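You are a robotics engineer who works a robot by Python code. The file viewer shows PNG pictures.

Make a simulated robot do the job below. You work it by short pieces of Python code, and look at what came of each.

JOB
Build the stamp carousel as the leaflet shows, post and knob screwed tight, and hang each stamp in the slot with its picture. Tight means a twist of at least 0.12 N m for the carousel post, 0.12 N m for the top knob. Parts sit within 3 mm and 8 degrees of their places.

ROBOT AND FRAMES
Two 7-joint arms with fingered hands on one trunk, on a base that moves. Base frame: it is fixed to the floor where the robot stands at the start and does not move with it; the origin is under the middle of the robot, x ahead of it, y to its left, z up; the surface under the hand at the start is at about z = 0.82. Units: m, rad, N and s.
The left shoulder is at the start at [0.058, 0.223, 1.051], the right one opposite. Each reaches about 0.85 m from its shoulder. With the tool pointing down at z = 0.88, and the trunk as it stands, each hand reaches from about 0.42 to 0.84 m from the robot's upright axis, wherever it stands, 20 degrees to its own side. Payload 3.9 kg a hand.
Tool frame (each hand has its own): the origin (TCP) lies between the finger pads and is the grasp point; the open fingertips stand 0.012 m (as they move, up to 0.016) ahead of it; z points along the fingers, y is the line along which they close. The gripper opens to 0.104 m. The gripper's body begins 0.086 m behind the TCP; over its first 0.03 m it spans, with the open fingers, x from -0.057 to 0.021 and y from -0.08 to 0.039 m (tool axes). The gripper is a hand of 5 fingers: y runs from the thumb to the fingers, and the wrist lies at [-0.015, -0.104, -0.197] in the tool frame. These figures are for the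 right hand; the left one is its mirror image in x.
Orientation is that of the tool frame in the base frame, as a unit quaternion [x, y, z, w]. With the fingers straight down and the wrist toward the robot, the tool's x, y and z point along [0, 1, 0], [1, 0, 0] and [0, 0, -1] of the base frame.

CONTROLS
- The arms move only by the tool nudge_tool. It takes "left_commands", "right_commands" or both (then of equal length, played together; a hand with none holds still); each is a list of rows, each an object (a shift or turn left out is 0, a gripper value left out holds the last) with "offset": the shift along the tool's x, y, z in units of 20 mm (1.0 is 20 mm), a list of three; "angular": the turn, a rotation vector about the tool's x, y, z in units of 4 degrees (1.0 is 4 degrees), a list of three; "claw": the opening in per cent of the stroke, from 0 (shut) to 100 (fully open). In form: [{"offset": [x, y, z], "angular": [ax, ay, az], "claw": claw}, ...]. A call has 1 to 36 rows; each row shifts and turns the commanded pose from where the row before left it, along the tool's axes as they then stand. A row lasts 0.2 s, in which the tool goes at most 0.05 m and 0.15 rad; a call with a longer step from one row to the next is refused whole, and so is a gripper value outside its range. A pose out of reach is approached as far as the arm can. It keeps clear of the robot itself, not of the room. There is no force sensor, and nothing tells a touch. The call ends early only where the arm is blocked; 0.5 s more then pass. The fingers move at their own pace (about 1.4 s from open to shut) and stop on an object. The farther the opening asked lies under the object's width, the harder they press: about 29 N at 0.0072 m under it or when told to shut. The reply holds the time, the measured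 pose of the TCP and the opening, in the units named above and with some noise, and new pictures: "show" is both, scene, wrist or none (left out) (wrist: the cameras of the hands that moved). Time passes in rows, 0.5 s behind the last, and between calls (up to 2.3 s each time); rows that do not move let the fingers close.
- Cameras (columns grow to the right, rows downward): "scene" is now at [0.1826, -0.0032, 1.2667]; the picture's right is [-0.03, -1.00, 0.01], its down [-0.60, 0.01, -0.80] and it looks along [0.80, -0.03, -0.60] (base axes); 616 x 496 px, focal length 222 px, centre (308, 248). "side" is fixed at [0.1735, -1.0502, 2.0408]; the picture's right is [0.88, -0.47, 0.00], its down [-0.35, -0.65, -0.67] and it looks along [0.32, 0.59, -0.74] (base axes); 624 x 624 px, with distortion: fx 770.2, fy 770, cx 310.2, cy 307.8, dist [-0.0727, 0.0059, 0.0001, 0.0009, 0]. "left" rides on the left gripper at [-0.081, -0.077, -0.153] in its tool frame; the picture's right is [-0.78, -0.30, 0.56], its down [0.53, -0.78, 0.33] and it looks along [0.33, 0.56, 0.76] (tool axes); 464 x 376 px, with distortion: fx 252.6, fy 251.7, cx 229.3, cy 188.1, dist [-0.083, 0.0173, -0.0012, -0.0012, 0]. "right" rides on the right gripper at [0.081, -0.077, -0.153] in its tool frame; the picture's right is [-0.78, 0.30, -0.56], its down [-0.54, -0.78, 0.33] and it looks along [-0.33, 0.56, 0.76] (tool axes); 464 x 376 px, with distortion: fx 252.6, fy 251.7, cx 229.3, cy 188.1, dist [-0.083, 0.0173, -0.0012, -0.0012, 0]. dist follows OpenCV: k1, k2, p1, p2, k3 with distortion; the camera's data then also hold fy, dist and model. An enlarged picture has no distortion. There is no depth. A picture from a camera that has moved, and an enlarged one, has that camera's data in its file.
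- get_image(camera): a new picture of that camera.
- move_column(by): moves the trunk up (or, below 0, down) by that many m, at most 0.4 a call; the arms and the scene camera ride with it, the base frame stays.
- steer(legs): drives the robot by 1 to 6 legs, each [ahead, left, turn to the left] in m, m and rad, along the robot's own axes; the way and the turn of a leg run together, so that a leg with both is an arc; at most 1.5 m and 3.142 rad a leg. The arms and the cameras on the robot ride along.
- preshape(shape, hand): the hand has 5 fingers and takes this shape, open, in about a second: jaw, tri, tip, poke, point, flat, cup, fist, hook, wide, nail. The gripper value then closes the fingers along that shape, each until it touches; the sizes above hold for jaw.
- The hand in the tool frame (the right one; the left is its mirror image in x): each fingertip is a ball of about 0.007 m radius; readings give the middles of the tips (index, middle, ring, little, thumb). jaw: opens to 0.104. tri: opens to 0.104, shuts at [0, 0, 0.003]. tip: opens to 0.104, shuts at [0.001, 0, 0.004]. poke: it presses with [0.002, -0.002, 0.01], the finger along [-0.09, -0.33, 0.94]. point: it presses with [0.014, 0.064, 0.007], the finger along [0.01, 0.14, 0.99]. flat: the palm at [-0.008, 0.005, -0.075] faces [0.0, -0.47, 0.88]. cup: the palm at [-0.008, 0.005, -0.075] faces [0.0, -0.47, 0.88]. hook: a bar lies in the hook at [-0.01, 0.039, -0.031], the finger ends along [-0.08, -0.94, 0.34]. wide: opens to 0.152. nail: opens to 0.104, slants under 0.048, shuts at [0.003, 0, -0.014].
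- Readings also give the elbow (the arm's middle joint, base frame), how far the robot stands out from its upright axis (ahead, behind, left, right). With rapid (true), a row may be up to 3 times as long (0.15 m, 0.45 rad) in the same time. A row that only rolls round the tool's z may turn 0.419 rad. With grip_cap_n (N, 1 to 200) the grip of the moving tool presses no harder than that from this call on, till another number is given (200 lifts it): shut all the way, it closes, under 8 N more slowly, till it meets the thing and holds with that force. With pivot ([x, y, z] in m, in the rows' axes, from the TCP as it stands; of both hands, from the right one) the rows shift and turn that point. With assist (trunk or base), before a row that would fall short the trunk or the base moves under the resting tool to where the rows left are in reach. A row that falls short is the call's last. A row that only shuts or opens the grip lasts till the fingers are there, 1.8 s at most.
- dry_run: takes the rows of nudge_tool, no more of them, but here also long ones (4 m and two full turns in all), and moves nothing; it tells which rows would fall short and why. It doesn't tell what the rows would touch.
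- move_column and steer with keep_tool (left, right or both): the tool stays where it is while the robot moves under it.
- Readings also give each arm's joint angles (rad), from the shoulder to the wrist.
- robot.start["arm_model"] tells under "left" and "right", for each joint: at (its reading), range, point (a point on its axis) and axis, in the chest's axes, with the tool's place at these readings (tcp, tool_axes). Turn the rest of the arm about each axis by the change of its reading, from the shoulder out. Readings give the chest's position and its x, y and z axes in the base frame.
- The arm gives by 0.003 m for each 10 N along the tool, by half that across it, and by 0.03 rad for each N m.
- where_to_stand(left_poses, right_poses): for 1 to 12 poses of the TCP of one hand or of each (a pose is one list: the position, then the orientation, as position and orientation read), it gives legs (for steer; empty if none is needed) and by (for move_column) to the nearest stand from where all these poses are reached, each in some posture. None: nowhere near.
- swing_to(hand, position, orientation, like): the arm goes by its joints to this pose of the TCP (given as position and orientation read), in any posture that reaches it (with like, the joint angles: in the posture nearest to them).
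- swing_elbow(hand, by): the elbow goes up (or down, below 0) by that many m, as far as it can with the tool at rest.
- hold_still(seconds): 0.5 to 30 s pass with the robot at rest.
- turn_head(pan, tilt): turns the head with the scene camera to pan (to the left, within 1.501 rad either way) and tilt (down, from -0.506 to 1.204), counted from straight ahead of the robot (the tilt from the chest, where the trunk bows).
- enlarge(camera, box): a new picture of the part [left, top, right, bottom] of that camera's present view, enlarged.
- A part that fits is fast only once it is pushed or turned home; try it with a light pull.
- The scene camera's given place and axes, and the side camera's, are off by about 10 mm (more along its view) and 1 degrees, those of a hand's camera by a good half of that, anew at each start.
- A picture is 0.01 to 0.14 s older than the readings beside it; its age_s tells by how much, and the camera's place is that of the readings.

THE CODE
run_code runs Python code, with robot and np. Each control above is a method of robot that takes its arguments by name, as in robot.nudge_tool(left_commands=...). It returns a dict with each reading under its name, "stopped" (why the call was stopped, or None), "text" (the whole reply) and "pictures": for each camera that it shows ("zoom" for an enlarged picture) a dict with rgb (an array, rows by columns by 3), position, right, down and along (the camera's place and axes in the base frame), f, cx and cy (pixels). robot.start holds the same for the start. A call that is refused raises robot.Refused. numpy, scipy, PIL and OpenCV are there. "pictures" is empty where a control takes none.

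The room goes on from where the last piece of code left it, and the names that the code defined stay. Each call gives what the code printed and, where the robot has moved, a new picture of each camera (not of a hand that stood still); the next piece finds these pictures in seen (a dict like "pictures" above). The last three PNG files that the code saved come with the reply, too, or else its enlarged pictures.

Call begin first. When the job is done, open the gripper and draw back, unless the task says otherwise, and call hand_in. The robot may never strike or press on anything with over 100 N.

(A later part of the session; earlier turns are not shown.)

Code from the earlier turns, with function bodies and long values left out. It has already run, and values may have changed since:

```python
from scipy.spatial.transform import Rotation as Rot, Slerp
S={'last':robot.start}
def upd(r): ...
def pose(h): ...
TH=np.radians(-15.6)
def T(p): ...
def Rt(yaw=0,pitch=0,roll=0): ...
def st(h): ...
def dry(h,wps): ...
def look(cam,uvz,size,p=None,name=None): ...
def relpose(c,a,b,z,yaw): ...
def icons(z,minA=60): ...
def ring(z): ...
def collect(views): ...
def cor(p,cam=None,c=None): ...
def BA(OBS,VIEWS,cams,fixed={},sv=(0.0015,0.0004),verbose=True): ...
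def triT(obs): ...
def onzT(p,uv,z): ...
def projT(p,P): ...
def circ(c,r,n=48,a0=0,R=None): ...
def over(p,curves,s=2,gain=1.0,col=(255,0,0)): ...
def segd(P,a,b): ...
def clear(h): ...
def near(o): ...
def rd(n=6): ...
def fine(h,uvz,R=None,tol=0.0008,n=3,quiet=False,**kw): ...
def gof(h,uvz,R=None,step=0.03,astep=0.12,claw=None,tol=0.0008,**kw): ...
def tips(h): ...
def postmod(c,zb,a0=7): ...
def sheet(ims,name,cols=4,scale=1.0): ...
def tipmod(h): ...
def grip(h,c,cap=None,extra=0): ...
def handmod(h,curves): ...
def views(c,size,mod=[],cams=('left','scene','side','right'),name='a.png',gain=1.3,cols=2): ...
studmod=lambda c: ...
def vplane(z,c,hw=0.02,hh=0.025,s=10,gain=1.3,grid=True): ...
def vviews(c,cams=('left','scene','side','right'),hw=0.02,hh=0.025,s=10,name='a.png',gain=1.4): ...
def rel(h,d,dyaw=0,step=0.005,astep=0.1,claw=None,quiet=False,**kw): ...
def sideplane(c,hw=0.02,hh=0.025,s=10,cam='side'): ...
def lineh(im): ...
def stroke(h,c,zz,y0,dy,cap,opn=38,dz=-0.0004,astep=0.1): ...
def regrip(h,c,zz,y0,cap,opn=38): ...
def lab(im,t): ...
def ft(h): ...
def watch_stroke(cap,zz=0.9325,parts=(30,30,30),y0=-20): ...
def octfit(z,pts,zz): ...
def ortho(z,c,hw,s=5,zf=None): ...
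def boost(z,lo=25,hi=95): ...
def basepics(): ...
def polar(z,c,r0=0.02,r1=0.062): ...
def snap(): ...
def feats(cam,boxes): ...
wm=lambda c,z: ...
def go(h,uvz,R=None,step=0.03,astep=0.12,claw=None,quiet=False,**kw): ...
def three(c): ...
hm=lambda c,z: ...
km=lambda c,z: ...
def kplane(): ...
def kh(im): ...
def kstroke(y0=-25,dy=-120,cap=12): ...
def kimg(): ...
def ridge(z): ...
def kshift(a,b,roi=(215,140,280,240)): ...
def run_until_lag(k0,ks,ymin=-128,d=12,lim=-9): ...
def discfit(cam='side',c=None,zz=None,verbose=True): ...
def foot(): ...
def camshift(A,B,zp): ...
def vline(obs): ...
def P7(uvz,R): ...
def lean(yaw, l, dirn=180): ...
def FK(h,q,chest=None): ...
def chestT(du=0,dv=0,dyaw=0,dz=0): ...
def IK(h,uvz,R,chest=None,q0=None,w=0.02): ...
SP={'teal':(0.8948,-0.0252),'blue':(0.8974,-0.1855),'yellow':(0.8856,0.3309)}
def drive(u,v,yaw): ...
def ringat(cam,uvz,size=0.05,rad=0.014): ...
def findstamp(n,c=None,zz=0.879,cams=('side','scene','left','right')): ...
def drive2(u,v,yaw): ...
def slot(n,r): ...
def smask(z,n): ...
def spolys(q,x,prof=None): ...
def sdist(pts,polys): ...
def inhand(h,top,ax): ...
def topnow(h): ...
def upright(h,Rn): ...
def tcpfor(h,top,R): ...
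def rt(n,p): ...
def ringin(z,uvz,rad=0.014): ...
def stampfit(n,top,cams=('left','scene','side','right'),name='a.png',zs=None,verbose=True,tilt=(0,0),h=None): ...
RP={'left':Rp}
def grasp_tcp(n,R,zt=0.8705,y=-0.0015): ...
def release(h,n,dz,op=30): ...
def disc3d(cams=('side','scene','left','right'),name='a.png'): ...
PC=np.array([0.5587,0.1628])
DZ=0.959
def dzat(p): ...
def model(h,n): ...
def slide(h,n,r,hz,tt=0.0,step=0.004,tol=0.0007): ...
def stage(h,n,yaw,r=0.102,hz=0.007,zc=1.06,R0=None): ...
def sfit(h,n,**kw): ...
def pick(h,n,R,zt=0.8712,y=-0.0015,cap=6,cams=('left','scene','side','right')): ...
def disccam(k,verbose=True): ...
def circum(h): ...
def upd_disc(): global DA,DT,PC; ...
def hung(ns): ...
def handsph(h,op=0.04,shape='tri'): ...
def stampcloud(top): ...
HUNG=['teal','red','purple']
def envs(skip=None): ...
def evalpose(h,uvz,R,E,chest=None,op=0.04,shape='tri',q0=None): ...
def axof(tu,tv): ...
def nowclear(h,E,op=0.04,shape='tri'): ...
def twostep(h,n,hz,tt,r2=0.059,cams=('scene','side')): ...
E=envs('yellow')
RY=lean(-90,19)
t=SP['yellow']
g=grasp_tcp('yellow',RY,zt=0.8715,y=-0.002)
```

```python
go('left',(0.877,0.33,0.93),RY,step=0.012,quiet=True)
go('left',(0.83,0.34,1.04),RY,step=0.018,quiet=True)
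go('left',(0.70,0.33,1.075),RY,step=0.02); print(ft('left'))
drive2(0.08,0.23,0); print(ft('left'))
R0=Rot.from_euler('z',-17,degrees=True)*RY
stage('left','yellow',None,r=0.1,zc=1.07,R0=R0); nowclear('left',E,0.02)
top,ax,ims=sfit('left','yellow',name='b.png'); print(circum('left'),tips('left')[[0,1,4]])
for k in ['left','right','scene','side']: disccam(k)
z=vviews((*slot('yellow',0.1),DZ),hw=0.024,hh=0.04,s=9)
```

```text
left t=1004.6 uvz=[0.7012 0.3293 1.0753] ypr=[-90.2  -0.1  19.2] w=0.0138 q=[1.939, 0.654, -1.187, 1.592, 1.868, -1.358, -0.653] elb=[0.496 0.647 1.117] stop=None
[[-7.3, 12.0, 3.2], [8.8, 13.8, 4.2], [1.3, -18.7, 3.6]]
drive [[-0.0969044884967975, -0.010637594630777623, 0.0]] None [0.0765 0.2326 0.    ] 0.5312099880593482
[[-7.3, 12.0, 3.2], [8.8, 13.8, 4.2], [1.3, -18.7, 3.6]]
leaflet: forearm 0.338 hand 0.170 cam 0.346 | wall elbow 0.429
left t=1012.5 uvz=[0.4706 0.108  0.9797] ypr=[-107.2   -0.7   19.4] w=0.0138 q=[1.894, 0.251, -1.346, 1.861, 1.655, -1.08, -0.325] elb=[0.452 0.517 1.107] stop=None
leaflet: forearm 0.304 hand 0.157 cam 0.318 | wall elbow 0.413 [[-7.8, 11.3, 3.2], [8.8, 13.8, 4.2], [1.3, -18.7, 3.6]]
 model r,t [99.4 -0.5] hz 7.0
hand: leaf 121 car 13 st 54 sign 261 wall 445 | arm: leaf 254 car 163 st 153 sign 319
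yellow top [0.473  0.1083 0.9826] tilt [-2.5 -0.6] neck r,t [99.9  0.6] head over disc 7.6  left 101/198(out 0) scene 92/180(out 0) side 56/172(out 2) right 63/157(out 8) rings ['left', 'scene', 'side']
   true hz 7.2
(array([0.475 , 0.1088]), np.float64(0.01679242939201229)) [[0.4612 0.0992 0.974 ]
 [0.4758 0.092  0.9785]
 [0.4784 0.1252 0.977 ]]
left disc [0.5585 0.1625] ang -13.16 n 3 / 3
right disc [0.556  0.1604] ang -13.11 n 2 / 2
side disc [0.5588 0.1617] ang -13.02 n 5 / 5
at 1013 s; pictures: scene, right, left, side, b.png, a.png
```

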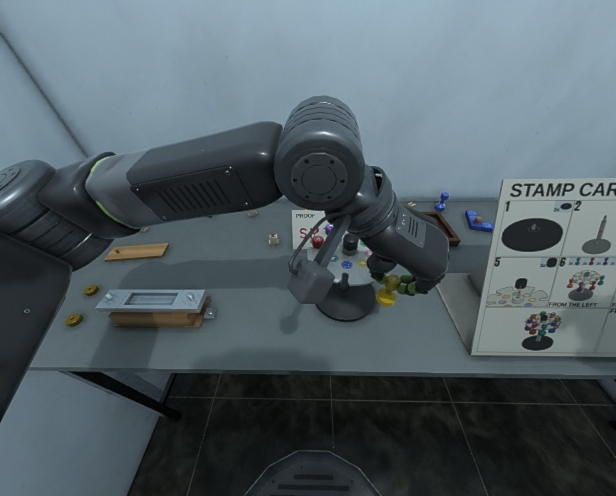

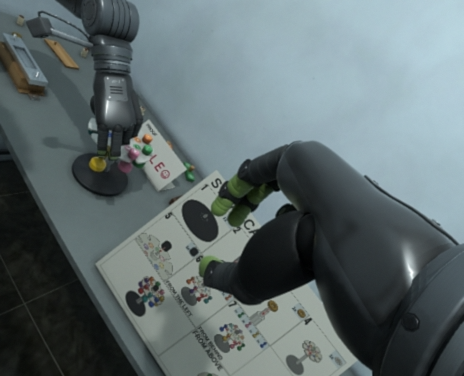

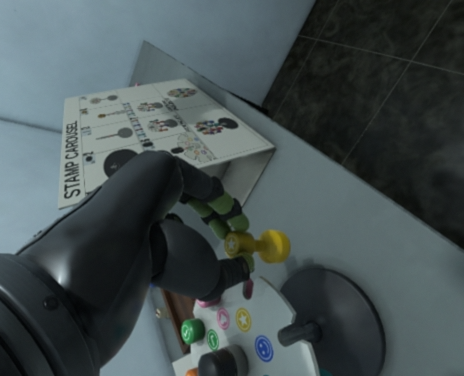

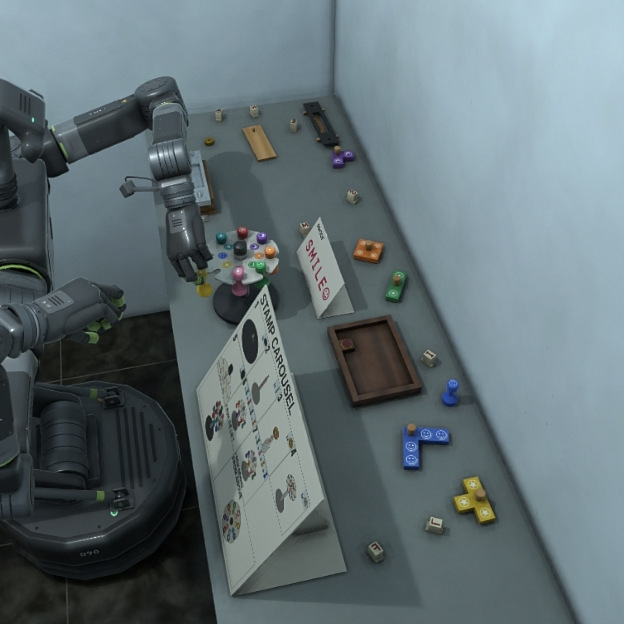

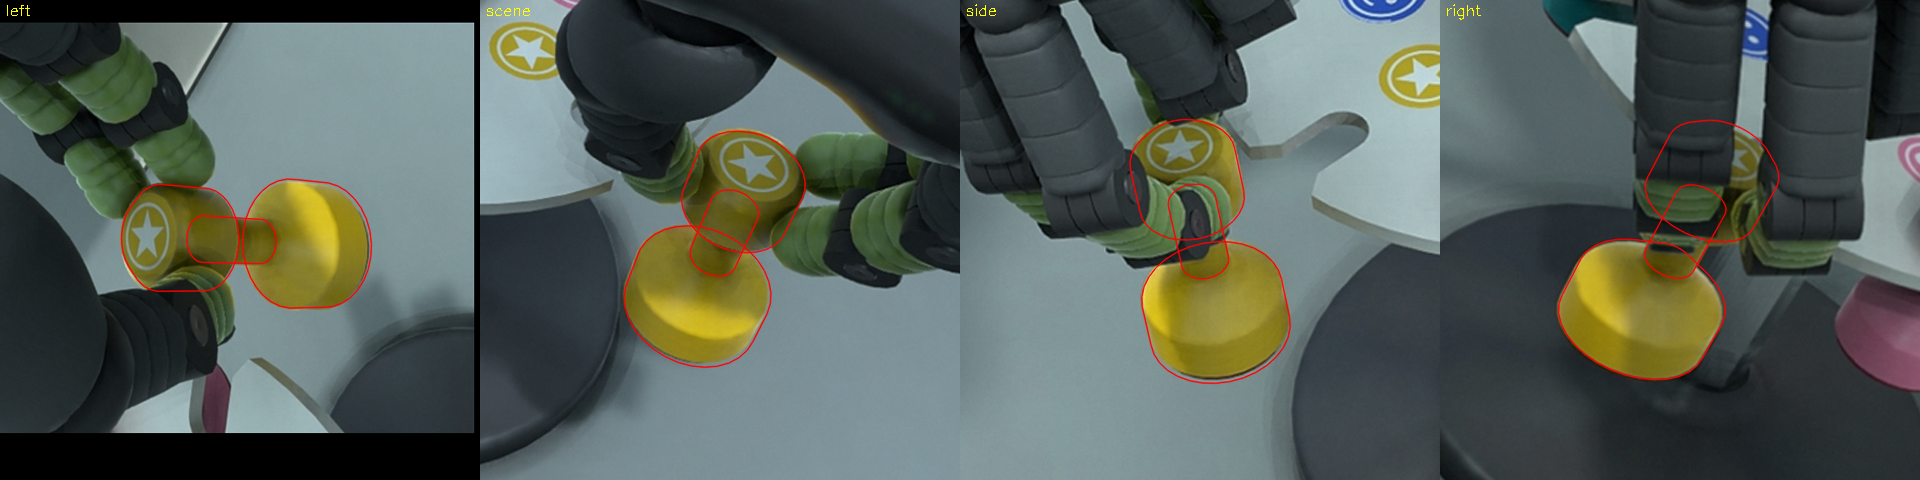

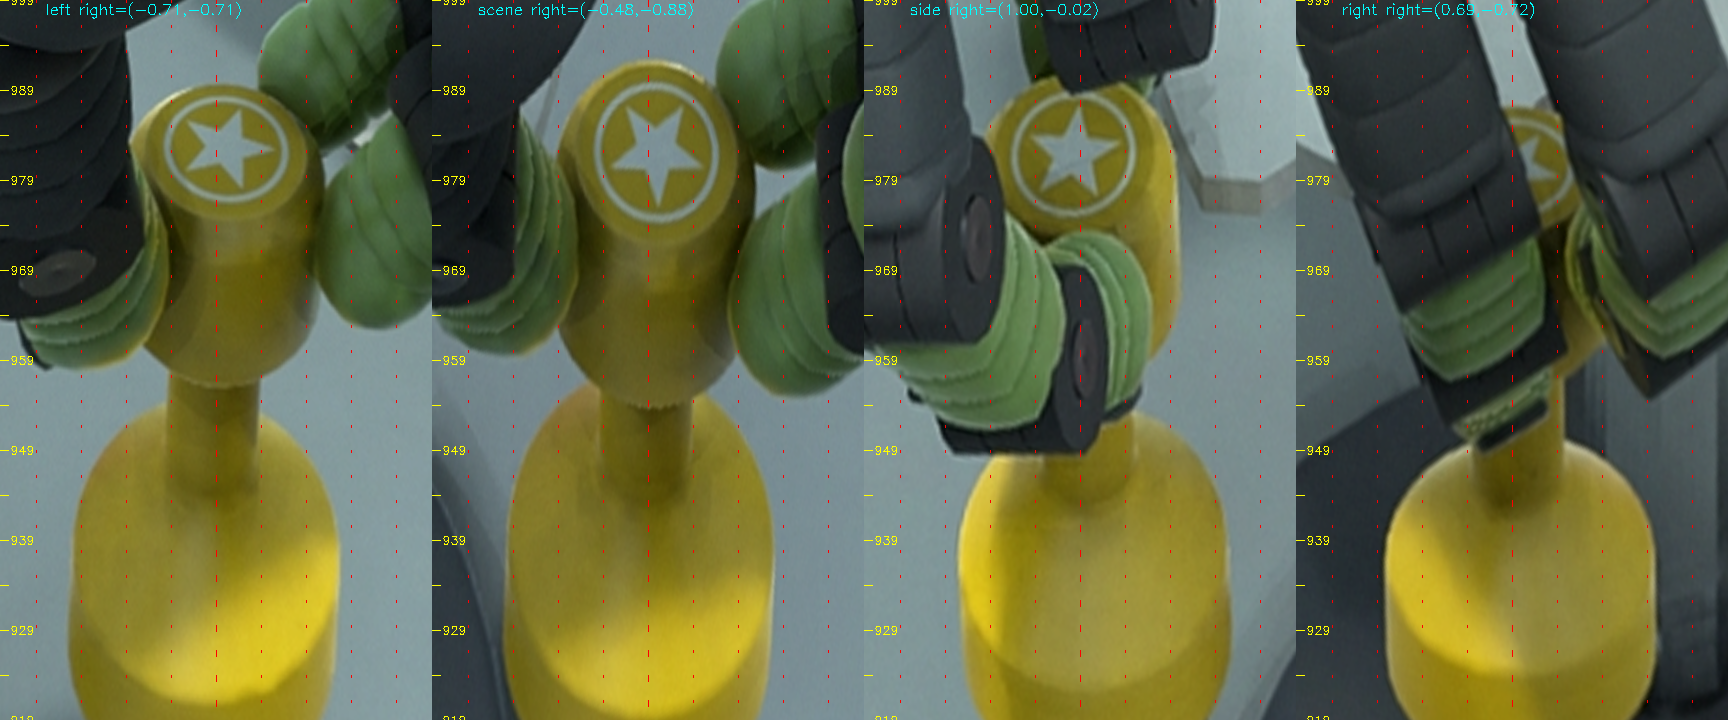

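```python
inhand('left',top,ax); Ru=upright('left',pose('left')[1]); RP['left']=RP['left']*Rot.from_rotvec(0.5*(RP['left'].inv()*Ru).as_rotvec())
twostep('left','yellow',0.0068,0.0,r2=0.0592,cams=('left','scene','side','right'))
disccam('side')
```

```text
in hand [ 3.  -1.1 -2. ] [ 0.295  0.011 -0.955]
left t=1016.4 uvz=[0.4939 0.1226 0.9801] ypr=[-107.3   -0.4   18.3] w=0.0155 q=[1.862, 0.284, -1.325, 1.798, 1.709, -1.11, -0.433] elb=[0.452 0.531 1.098] stop=None
 model r,t [72.7  0.4] hz 7.7
scene disc [0.5581 0.1624] ang -13.15 n 3 / 3
left t=1019.9 uvz=[0.5061 0.131  0.9801] ypr=[-106.9   -0.3   18.6] w=0.0154 q=[1.861, 0.311, -1.332, 1.789, 1.719, -1.103, -0.466] elb=[0.451 0.542 1.096] stop=None
 model r,t [57.8 -0.2] hz 7.7
scene disc [0.5587 0.1626] ang -14.08 n 3 / 3
left disc [0.5585 0.1644] ang -14.25 n 2 / 3
[[-9.3, 11.5, 3.6], [8.8, 13.8, 4.2], [0.1, -17.2, 3.4]] (array([0.5091, 0.1312]), np.float64(0.016300053661695128)) [[0.4954 0.1223 0.9737]
 [0.5114 0.115  0.9789]
 [0.5122 0.1472 0.977 ]]
side disc [0.5594 0.1618] ang -13.82 n 2 / 2
at 1020 s; pictures: scene, left, side, a.png
```

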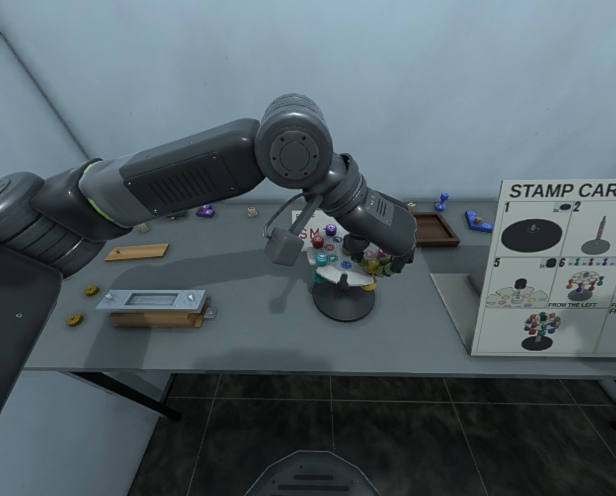

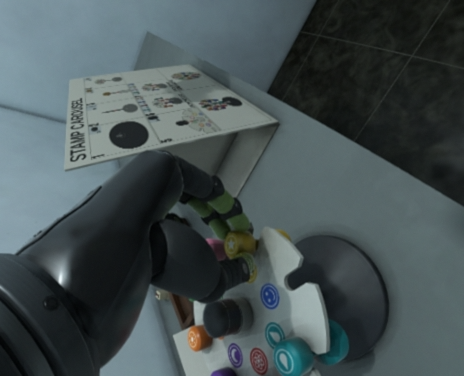

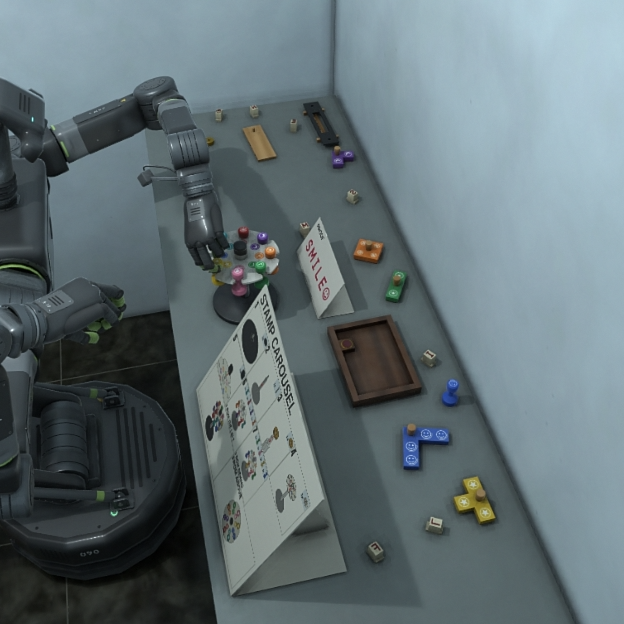

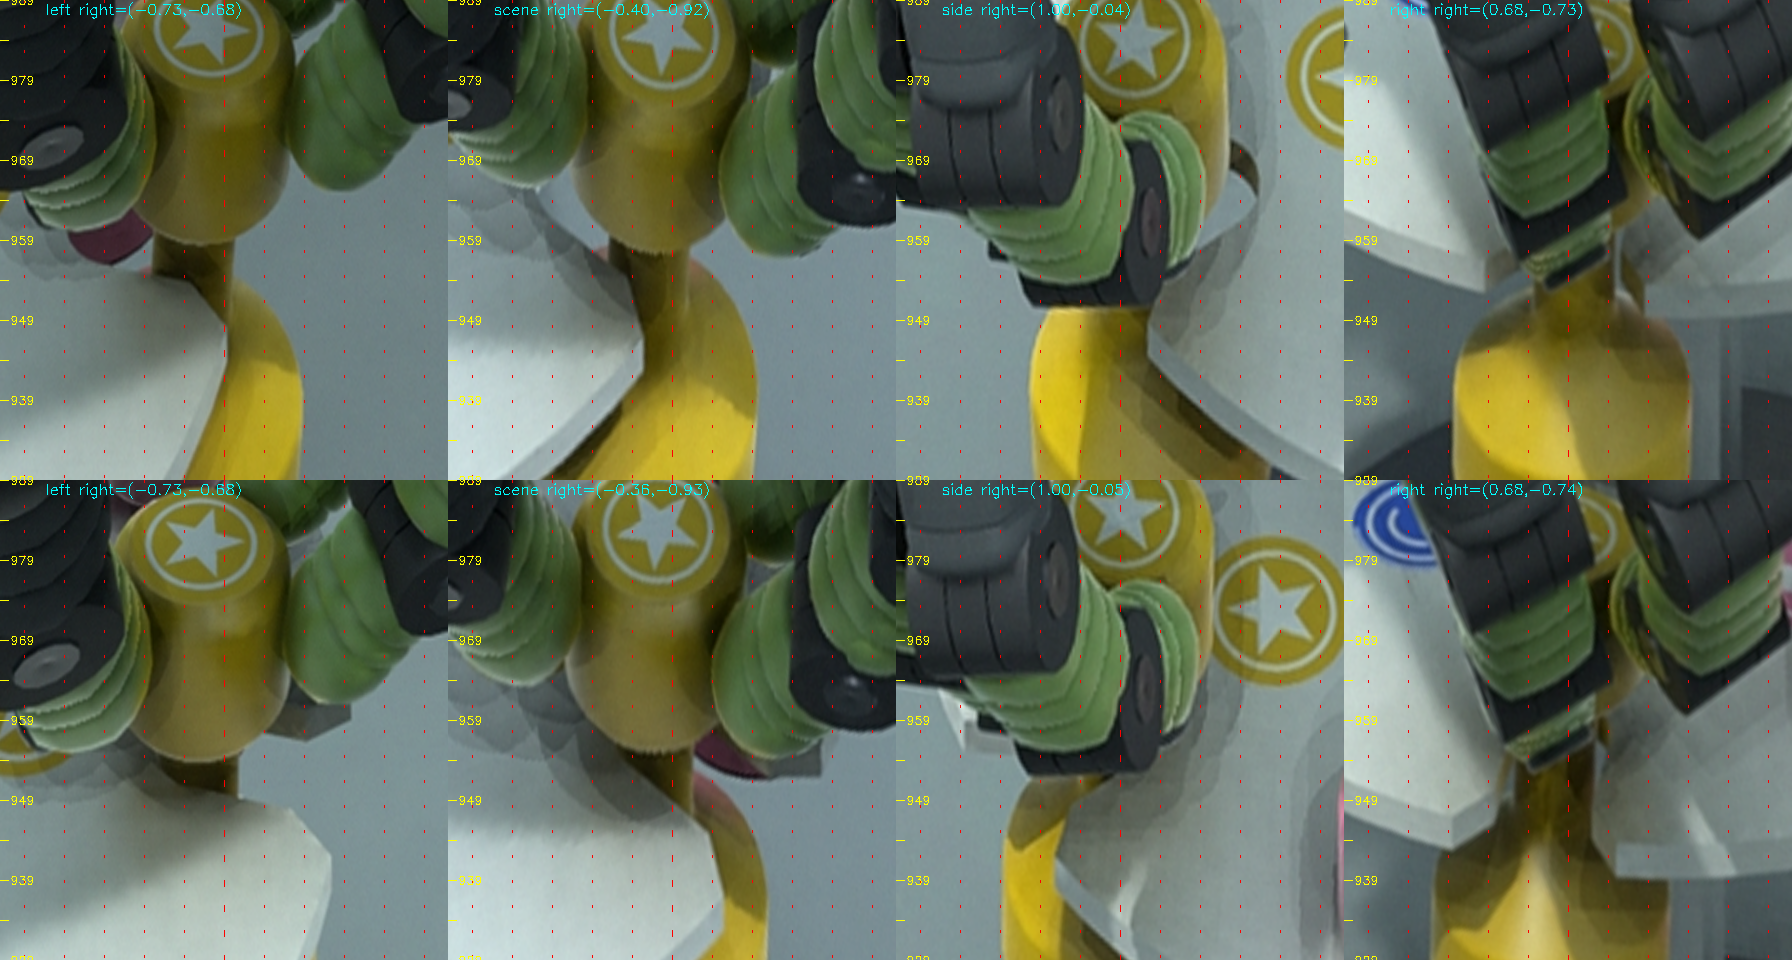

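```python
release('left','yellow',0.0055)
go('left',(0.55,0.20,1.09),Rt(-85,0,15),quiet=True)
go('left',(0.60,0.34,1.13),Rt(-65,0,15))
HUNG.append('yellow')
upd_disc(); hung(HUNG)
zs=views((*PC,0.95),0.17)
E=envs('blue')
for shape in ('tri','tip'):
  for l in (0,19):
    for y in (-135,-120,-105,-90,-70,-60,-50,-40,-30,-15,0,10):
        R_=Rot.from_euler('z',y+90,degrees=True)*lean(-90,l)
        print(shape,l,y,evalpose('left',(*slot('blue',0.06),0.974),R_,E,op=0.03,shape=shape))
```

```text
tips z [0.9684 0.9736 0.9717]
[[-9.5, 22.4, 4.5], [8.9, 23.6, 4.9], [-0.1, -23.5, 3.0]]
left t=1026.3 uvz=[0.5055 0.1319 1.0523] ypr=[-106.9   -0.3   18.6] w=0.0291 q=[1.957, 0.269, -1.236, 1.672, 1.831, -1.22, -0.494] elb=[0.444 0.525 1.134] stop=None
left t=1029.9 uvz=[0.6028 0.343  1.1298] ypr=[-64.9  -0.1  14.7] w=0.0292 q=[2.117, 0.648, -1.262, 1.564, 1.77, -1.426, -0.199] elb=[0.383 0.639 1.169] stop=None
disc3d c [0.5598 0.1628 0.9575] ang -14.00 tilt [0.02 0.01] inl 17 / 18 {'left': [0.3, -0.0], 'right': [0.9, -0.6], 'scene': [-0.4, 0.2], 'side': [0.4, 0.4]}
side disc [0.5594 0.162 ] ang -14.05 n 3 / 3
scene disc [0.5587 0.1627] ang -14.02 n 5 / 5
teal side r61.0 t-1.0 | scene r59.4 t-1.1 | left r59.4 t-0.1 | right r60.1 t-1.8
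red side r60.7 t-0.8 | scene r59.7 t-2.0 | left r59.1 t-1.3 | right r60.4 t-1.6
purple side r60.1 t1.4 | scene r60.5 t-0.3 | left r59.6 t-0.2 | right r60.5 t0.7
orange side r59.5 t0.8 | scene r60.8 t0.0 | left r60.1 t-0.5 | right r60.1 t0.9
green side r58.9 t1.0 | scene r60.4 t1.3 | left r60.1 t0.6 | right r59.3 t1.4
pink side r60.0 t-0.9 | scene r61.0 t0.4 | right r52.6 t5.3
yellow side r59.8 t-0.6 | scene r59.7 t1.0 | right r59.0 t0.1
tri 0 -135 ik 0.000 m0.37 car 4 st 1
tri 0 -120 ik 0.000 m0.54 car 4 st 1
tri 0 -105 ik 0.000 m0.69 car 4 st -1
tri 0 -90 ik 0.000 m0.77 car 4 st -1
tri 0 -70 ik 0.000 m0.63 car 4 st -1
tri 0 -60 ik 0.000 m0.58 car 4 st -1
tri 0 -50 ik 0.000 m0.54 car 4 st 1
tri 0 -40 ik 0.000 m0.52 car 2 st 4
tri 0 -30 ik 0.000 m0.51 car 0 st 9
tri 0 -15 ik 0.000 m0.39 car 2 st 15
tri 0 0 ik 0.000 m0.27 car 0 st 10
tri 0 10 ik 0.000 m0.22 car 1 st 5
tri 19 -135 ik 0.000 m0.64 car 2 st 1
tri 19 -120 ik 0.000 m0.72 car 2 st 2
tri 19 -105 ik 0.000 m0.61 car 1 st 2
tri 19 -90 ik 0.000 m0.53 car 2 st 1
tri 19 -70 ik 0.000 m0.47 car 2 st -4
tri 19 -60 ik 0.000 m0.46 car 2 st -4
tri 19 -50 ik 0.000 m0.47 car 1 st -2
tri 19 -40 ik 0.000 m0.44 car 2 st 3
tri 19 -30 ik 0.000 m0.35 car 2 st 8
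tri 19 -15 ik 0.000 m0.25 car 2 st 16
tri 19 0 ik 0.000 m0.18 car -2 st 10
tri 19 10 ik 0.000 m0.16 car -2 st 6
tip 0 -135 ik 0.000 m0.37 car 5 st 1
tip 0 -120 ik 0.000 m0.54 car 4 st 1
tip 0 -105 ik 0.000 m0.69 car 5 st 5
tip 0 -90 ik 0.000 m0.77 car 4 st 1
tip 0 -70 ik 0.000 m0.63 car 4 st 0
tip 0 -60 ik 0.000 m0.58 car 4 st 3
tip 0 -50 ik 0.000 m0.54 car 5 st 7
tip 0 -40 ik 0.000 m0.52 car 4 st 12
tip 0 -30 ik 0.000 m0.51 car 4 st 17
tip 0 -15 ik 0.000 m0.39 car 1 st 23
tip 0 0 ik 0.000 m0.27 car 3 st 19
tip 0 10 ik 0.000 m0.22 car 4 st 15
tip 19 -135 ik 0.000 m0.64 car 5 st 1
tip 19 -120 ik 0.000 m0.72 car 4 st 2
tip 19 -105 ik 0.000 m0.61 car 5 st 6
tip 19 -90 ik 0.000 m0.53 car 4 st 1
tip 19 -70 ik 0.000 m0.47 car 4 st -1
tip 19 -60 ik 0.000 m0.46 car 4 st 1
tip 19 -50 ik 0.000 m0.47 car 4 st 6
tip 19 -40 ik 0.000 m0.44 car 4 st 10
tip 19 -30 ik 0.000 m0.35 car 4 st 15
tip 19 -15 ik 0.000 m0.25 car 2 st 23
tip 19 0 ik 0.000 m0.18 car 0 st 19
tip 19 10 ik 0.000 m0.16 car 3 st 15
at 1030 s; pictures: scene, left, side, a.png
```

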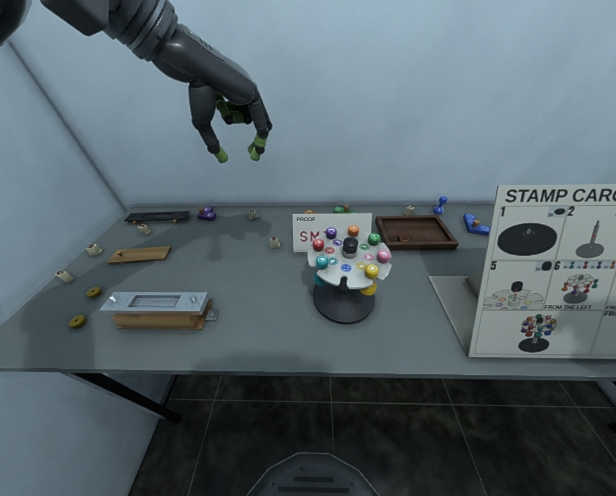

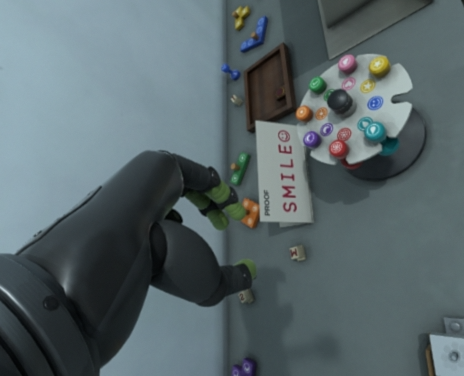

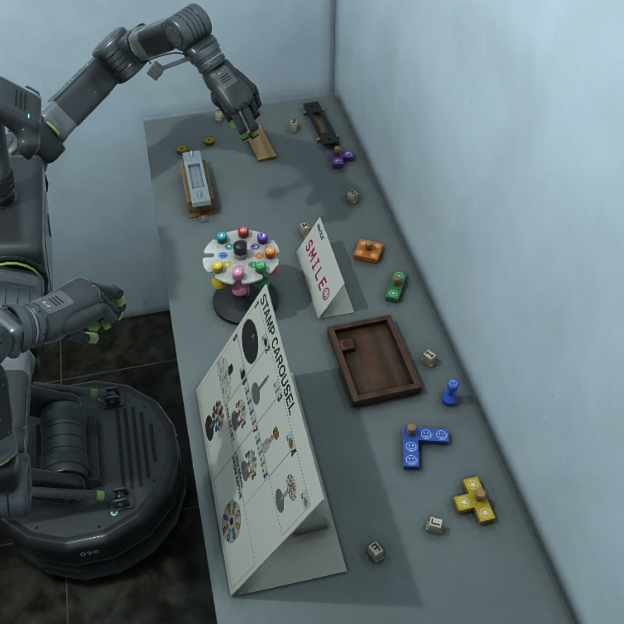

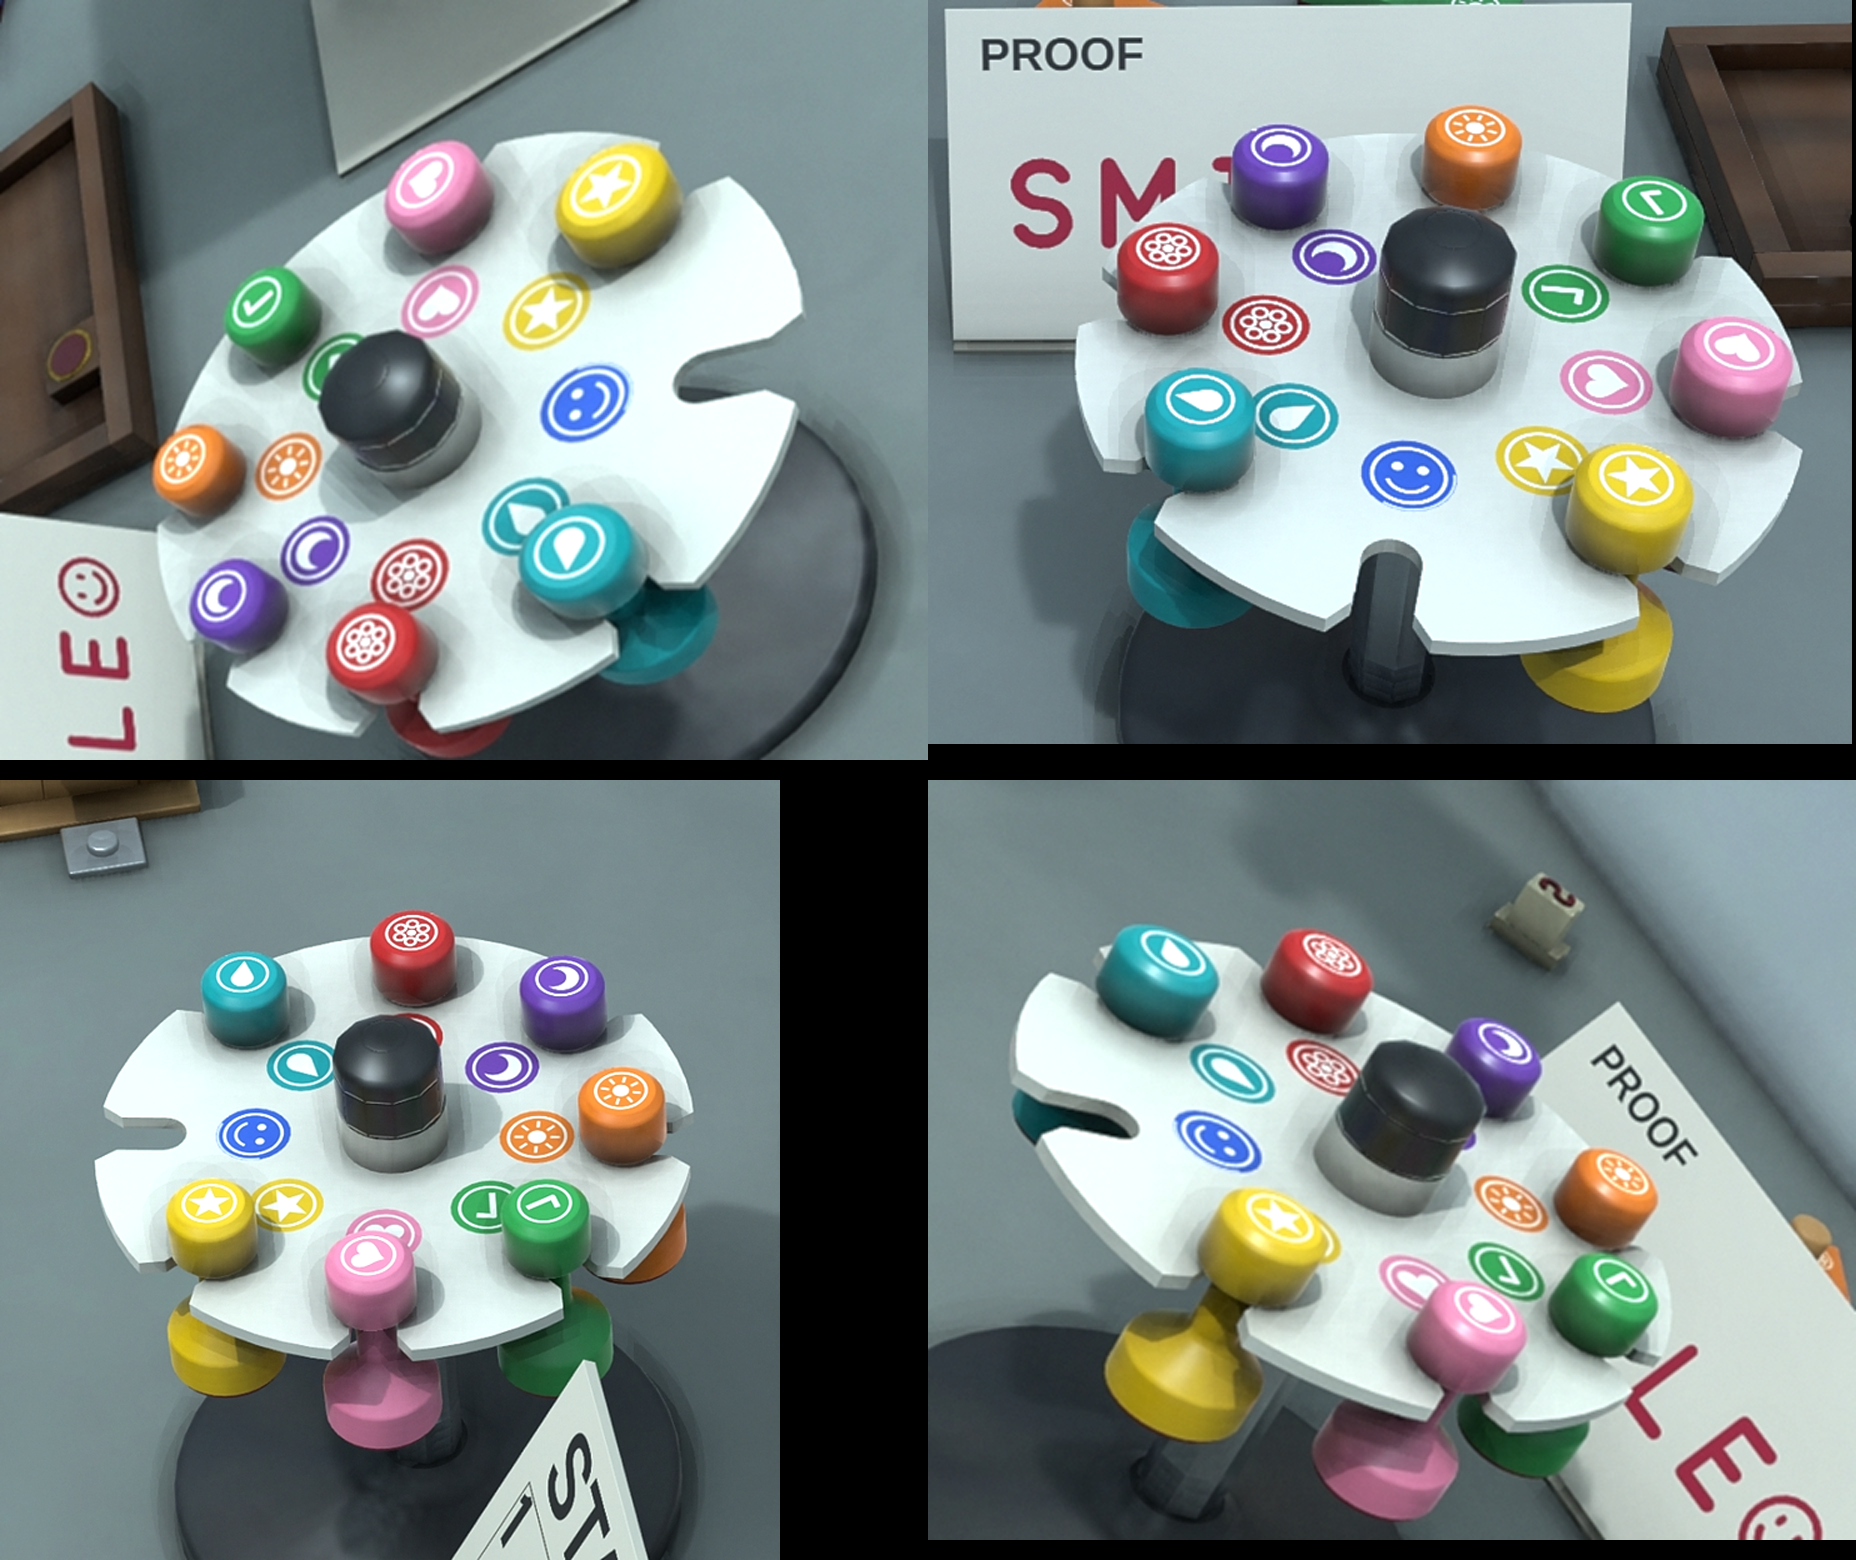

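```python
print(S['last']['trunk travel left (down, up)'],T(S['last']['chest position']),S['last']['chest axes'])
b=T([*S['last']['robot x, y, heading'][:2],0]); hd=np.degrees(S['last']['robot x, y, heading'][2]-TH)
t=SP['blue']
q0=[1.9,0.3,-1.7,0.85,1.9,-0.8,-0.9]
for (u,v,yw) in [(0.19,0.05,-20),(0.19,0.0,-20),(0.19,0.05,-30),(0.19,0.0,-30),(0.19,-0.05,-20),(0.19,0.08,-35),(0.2,0.03,-25),(0.17,0,-35)]:
    for dz in (0,0.05):
        c=chestT(u-b[0],v-b[1],yw-hd,dz); R_=lean(-85,22)
        q,e,ea,pts=IK('left',np.array([*t,0.875]),R_,c,q0)
        print(u,v,yw,dz,evalpose('left',(*t,0.875),R_,E,c,q0=q0),'elbow %.2f'%q[3],pts[3].round(2),pts[1].round(2))
```

```text
[-0.179, 0.213] [0.0955 0.2293 1.0645] [[0.9535, -0.2574, -0.1567], [0.2608, 0.9654, 0.0013], [0.151, -0.0421, 0.9876]]
0.19 0.05 -20 0 ik 0.000 m0.55 car 26 st 40 wall 20 elbow 0.75 [0.63 0.15 1.08] [0.32 0.24 1.06]
0.19 0.05 -20 0.05 ik 0.000 m0.54 car 56 st 67 wall 20 elbow 0.73 [0.63 0.15 1.1 ] [0.32 0.24 1.11]
0.19 0.0 -20 0 ik 0.000 m0.72 car 32 st 45 wall 20 elbow 0.97 [0.64 0.16 1.09] [0.32 0.19 1.06]
0.19 0.0 -20 0.05 ik 0.000 m0.71 car 64 st 77 wall 20 elbow 0.95 [0.65 0.16 1.11] [0.32 0.19 1.11]
0.19 0.05 -30 0 ik 0.000 m0.70 car 37 st 46 wall 20 elbow 1.07 [0.67 0.18 1.1 ] [0.35 0.21 1.06]
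0.19 0.05 -30 0.05 ik 0.000 m0.68 car 71 wall 20 elbow 1.06 [0.67 0.17 1.12] [0.35 0.21 1.11]
0.19 0.0 -30 0 ik 0.000 m0.70 car 35 st 47 wall 20 elbow 1.23 [0.67 0.18 1.1 ] [0.35 0.16 1.06]
0.19 0.0 -30 0.05 ik 0.000 m0.67 car 72 wall 20 elbow 1.22 [0.68 0.17 1.13] [0.35 0.16 1.11]
0.19 -0.05 -20 0 ik 0.000 m0.76 car 35 st 43 wall 20 elbow 1.12 [0.64 0.16 1.09] [0.32 0.14 1.06]
0.19 -0.05 -20 0.05 ik 0.000 m0.74 car 67 st 79 wall 20 elbow 1.11 [0.65 0.15 1.12] [0.32 0.14 1.11]
0.19 0.08 -35 0 ik 0.000 m0.68 car 39 st 43 wall 20 elbow 1.10 [0.69 0.18 1.1 ] [0.36 0.23 1.06]
0.19 0.08 -35 0.05 ik 0.000 m0.66 car 73 wall 20 elbow 1.08 [0.69 0.18 1.13] [0.36 0.23 1.11]
0.2 0.03 -25 0 ik 0.000 m0.72 car 36 st 47 wall 20 elbow 1.07 [0.67 0.17 1.1 ] [0.34 0.2  1.06]
0.2 0.03 -25 0.05 ik 0.000 m0.69 car 71 wall 20 elbow 1.05 [0.67 0.17 1.12] [0.34 0.2  1.11]
0.17 0 -35 0 ik 0.000 m0.70 car 34 st 44 wall 20 elbow 1.23 [0.67 0.17 1.1 ] [0.34 0.15 1.06]
0.17 0 -35 0.05 ik 0.000 m0.68 car 71 wall 20 elbow 1.22 [0.67 0.17 1.12] [0.34 0.15 1.11]
at 1030 s; pictures: none, as the robot has not moved
```

```python
r=upd(robot.move_column(by=0.10)); print(r['stopped'],T(r['chest position']),r['chest axes']); st('left');st('right')
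for (u,v,yw) in [(0.19,0.0,-20),(0.19,0.05,-30),(0.19,0.0,-30),(0.18,-0.03,-25),(0.19,0.0,-35)]:
    c=chestT(u-b[0],v-b[1],yw-hd,0); R_=lean(-85,22)
    q,e,ea,pts=IK('left',np.array([*t,0.875]),R_,c,q0)
    print(u,v,yw,evalpose('left',(*t,0.875),R_,E,c,q0=q0),'elbow %.2f'%q[3],pts[3].round(2),pts[1].round(2))
```

```text
None [0.0643 0.2292 1.1622] [[0.9642, -0.2604, -0.0491], [0.2608, 0.9654, 0.0015], [0.0471, -0.0142, 0.9988]]
left t=1031.5 uvz=[0.6006 0.3409 1.2287] ypr=[-65.   -0.2  14.4] w=0.0292 q=[1.738, 0.473, -0.84, 1.449, 1.468, -1.686, -0.26] elb=[0.401 0.592 1.209] stop=None
right t=1031.5 uvz=[ 0.3131 -0.178   1.292 ] ypr=[35.2 23.6 -0. ] w=0.0312 q=[1.754, 1.833, -0.607, 1.861, 2.313, -1.574, -0.173] elb=[ 0.033 -0.313  1.168] stop=None
0.19 0.0 -20 ik 0.000 m0.54 car 77 wall 20 elbow 0.58 [0.6  0.11 1.12] [0.29 0.2  1.16]
0.19 0.05 -30 ik 0.000 m0.71 wall 20 elbow 0.75 [0.64 0.14 1.13] [0.32 0.23 1.16]
0.19 0.0 -30 ik 0.000 m0.70 wall 20 elbow 0.96 [0.65 0.15 1.14] [0.32 0.18 1.16]
0.18 -0.03 -25 ik 0.000 m0.79 wall 20 elbow 0.83 [0.62 0.13 1.13] [0.3  0.16 1.16]
0.19 0.0 -35 ik 0.000 m0.64 wall 20 elbow 1.09 [0.67 0.16 1.15] [0.34 0.16 1.16]
at 1032 s; pictures: scene, right, left, side
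```

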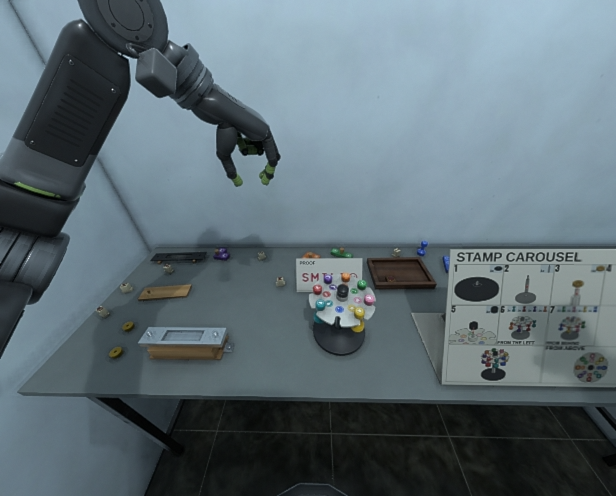

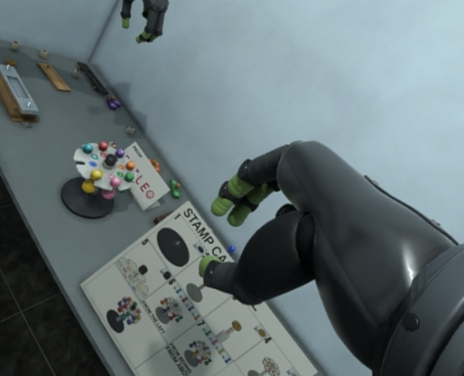

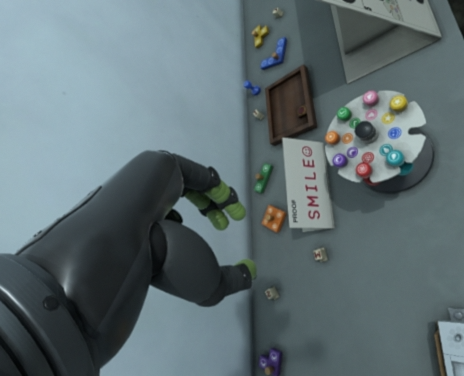

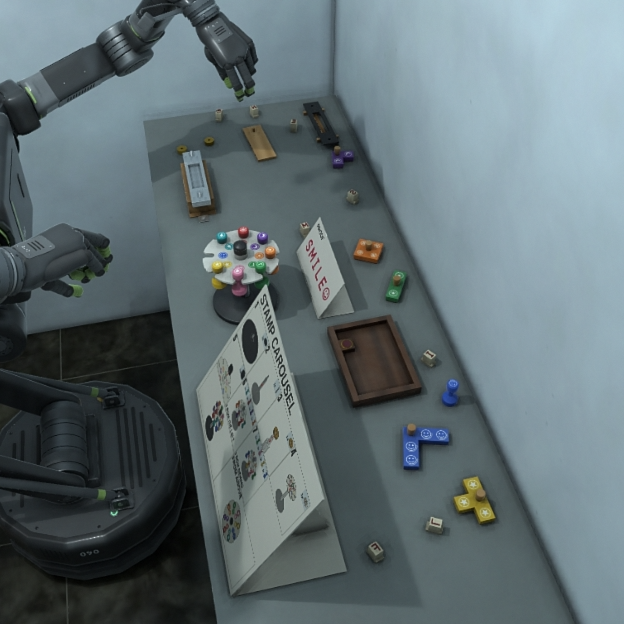

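```python
go('left',(0.60,0.46,1.22),Rt(-55,0,18),claw=40)
drive(0.19,0.0,-32); st('left'); st('right'); nowclear('left',E); nowclear('right',E)
RB=lean(-88,21); g=grasp_tcp('blue',RB,zt=0.8708,y=-0.002)
r=dry('left',[((0.83,-0.15,1.08),RB),(g+[-0.02,0,0.08],RB),(g,RB)])
```

```text
left t=1033.7 uvz=[0.6004 0.4621 1.2204] ypr=[-55.2   0.3  18.3] w=0.0387 q=[1.677, 0.728, -0.778, 1.555, 1.428, -1.705, -0.305] elb=[0.352 0.661 1.188] stop=None
drive [[0.11128422991211553, -0.233699139742379, 0.0], [0.0, 0.0, -0.5677767239493009]] None [ 0.1989 -0.0065  0.    ] -31.497130759753666
left t=1037.2 uvz=[ 0.7604 -0.0858  1.2223] ypr=[-87.3   0.2  18.3] w=0.0387 q=[1.677, 0.728, -0.778, 1.557, 1.428, -1.705, -0.304] elb=[0.658 0.214 1.188] stop=None
right t=1037.2 uvz=[ 0.1765 -0.4765  1.2926] ypr=[ 3.2 23.7 -0.2] w=0.0312 q=[1.758, 1.833, -0.609, 1.861, 2.313, -1.576, -0.173] elb=[-0.132 -0.441  1.171] stop=None
hand: leaf 207 car 333 st 330 sign 309 wall 154 | arm: leaf 201 car 133 st 141 sign 214
hand: leaf 419 car 720 st 725 sign 843 wall 733 | arm: leaf 385 car 489 st 493 sign 682
every row is in reach
left fingertips at the last pose, as now bent (base frame): [[0.8, -0.448, 0.867], [0.816, -0.452, 0.874], [0.819, -0.416, 0.934], [0.827, -0.416, 0.945], [0.821, -0.395, 0.871]]
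at 1037 s; pictures: scene, right, left, side
```

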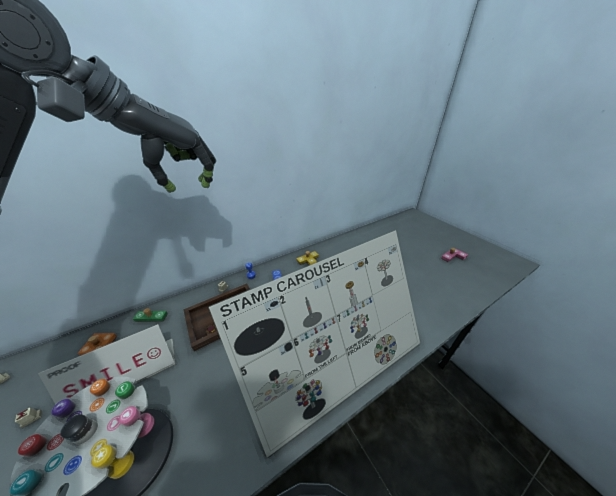

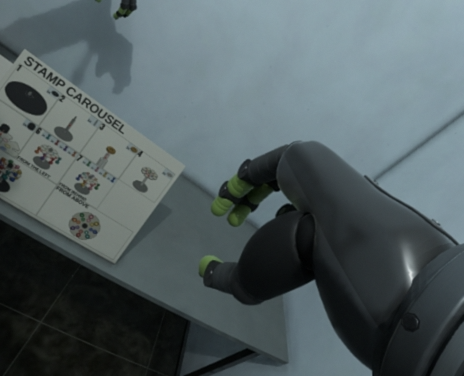

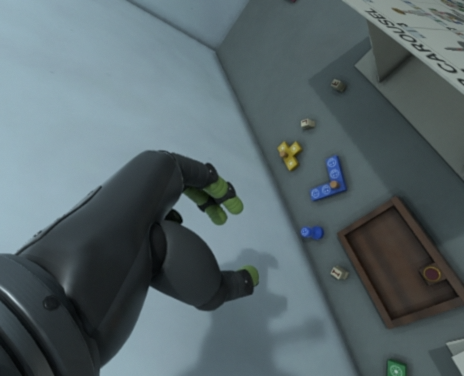

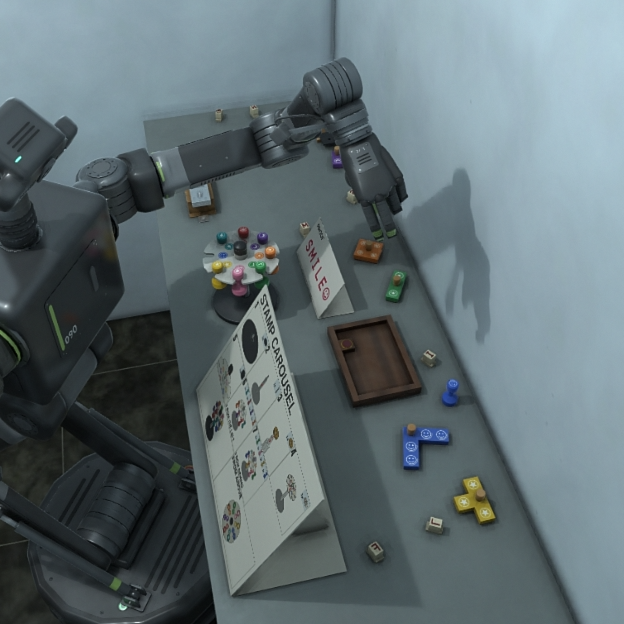

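```python
upd(robot.swing_elbow(hand='left',by=0.08)); st('left')
go('left',(0.83,-0.15,1.10),RB,step=0.02); nowclear('left',E)
go('left',(0.86,-0.18,1.01),RB,step=0.02); nowclear('left',E)
go('left',g+[-0.012,0,0.06],RB,step=0.015); nowclear('left',E)
print(T(S['last']['chest position']))
obs=findstamp('blue')
z=look('side',(0.62,0.1,1.05),0.5); sheet([over(z,[],1.5,1.3)],'a.png',1)
```

```text
left t=1038.7 uvz=[ 0.7612 -0.0862  1.2225] ypr=[-87.3   0.2  18.3] w=0.0387 q=[2.103, 0.878, -1.461, 1.56, 1.77, -1.342, -0.314] elb=[0.629 0.271 1.267] stop=None
left t=1041.0 uvz=[ 0.8295 -0.1488  1.0991] ypr=[-88.3   0.6  21.2] w=0.0387 q=[1.85, 0.773, -1.538, 1.433, 1.609, -1.052, -0.417] elb=[0.65  0.229 1.22 ] stop=None
hand: leaf 139 car 292 st 286 sign 255 wall 88 | arm: leaf 191 car 154 st 160 sign 247
left t=1042.7 uvz=[ 0.8604 -0.1825  1.012 ] ypr=[-88.2   0.8  20.9] w=0.0387 q=[1.681, 0.67, -1.567, 1.267, 1.567, -0.887, -0.496] elb=[0.659 0.192 1.182] stop=None
hand: leaf 119 car 260 st 261 sign 240 wall 57 | arm: leaf 152 car 130 st 141 sign 205
left t=1044.6 uvz=[ 0.8841 -0.1851  0.9323] ypr=[-87.8   0.7  20.8] w=0.0387 q=[1.545, 0.623, -1.585, 1.14, 1.567, -0.756, -0.595] elb=[0.66  0.176 1.142] stop=None
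hand: leaf 130 car 235 st 240 sign 187 wall 33 | arm: leaf 136 car 101 st 110 sign 147
[0.1815 0.0026 1.1659]
blue left [ 0.8978 -0.1852  0.879 ]
at 1045 s; pictures: scene, left, side, a.png
```

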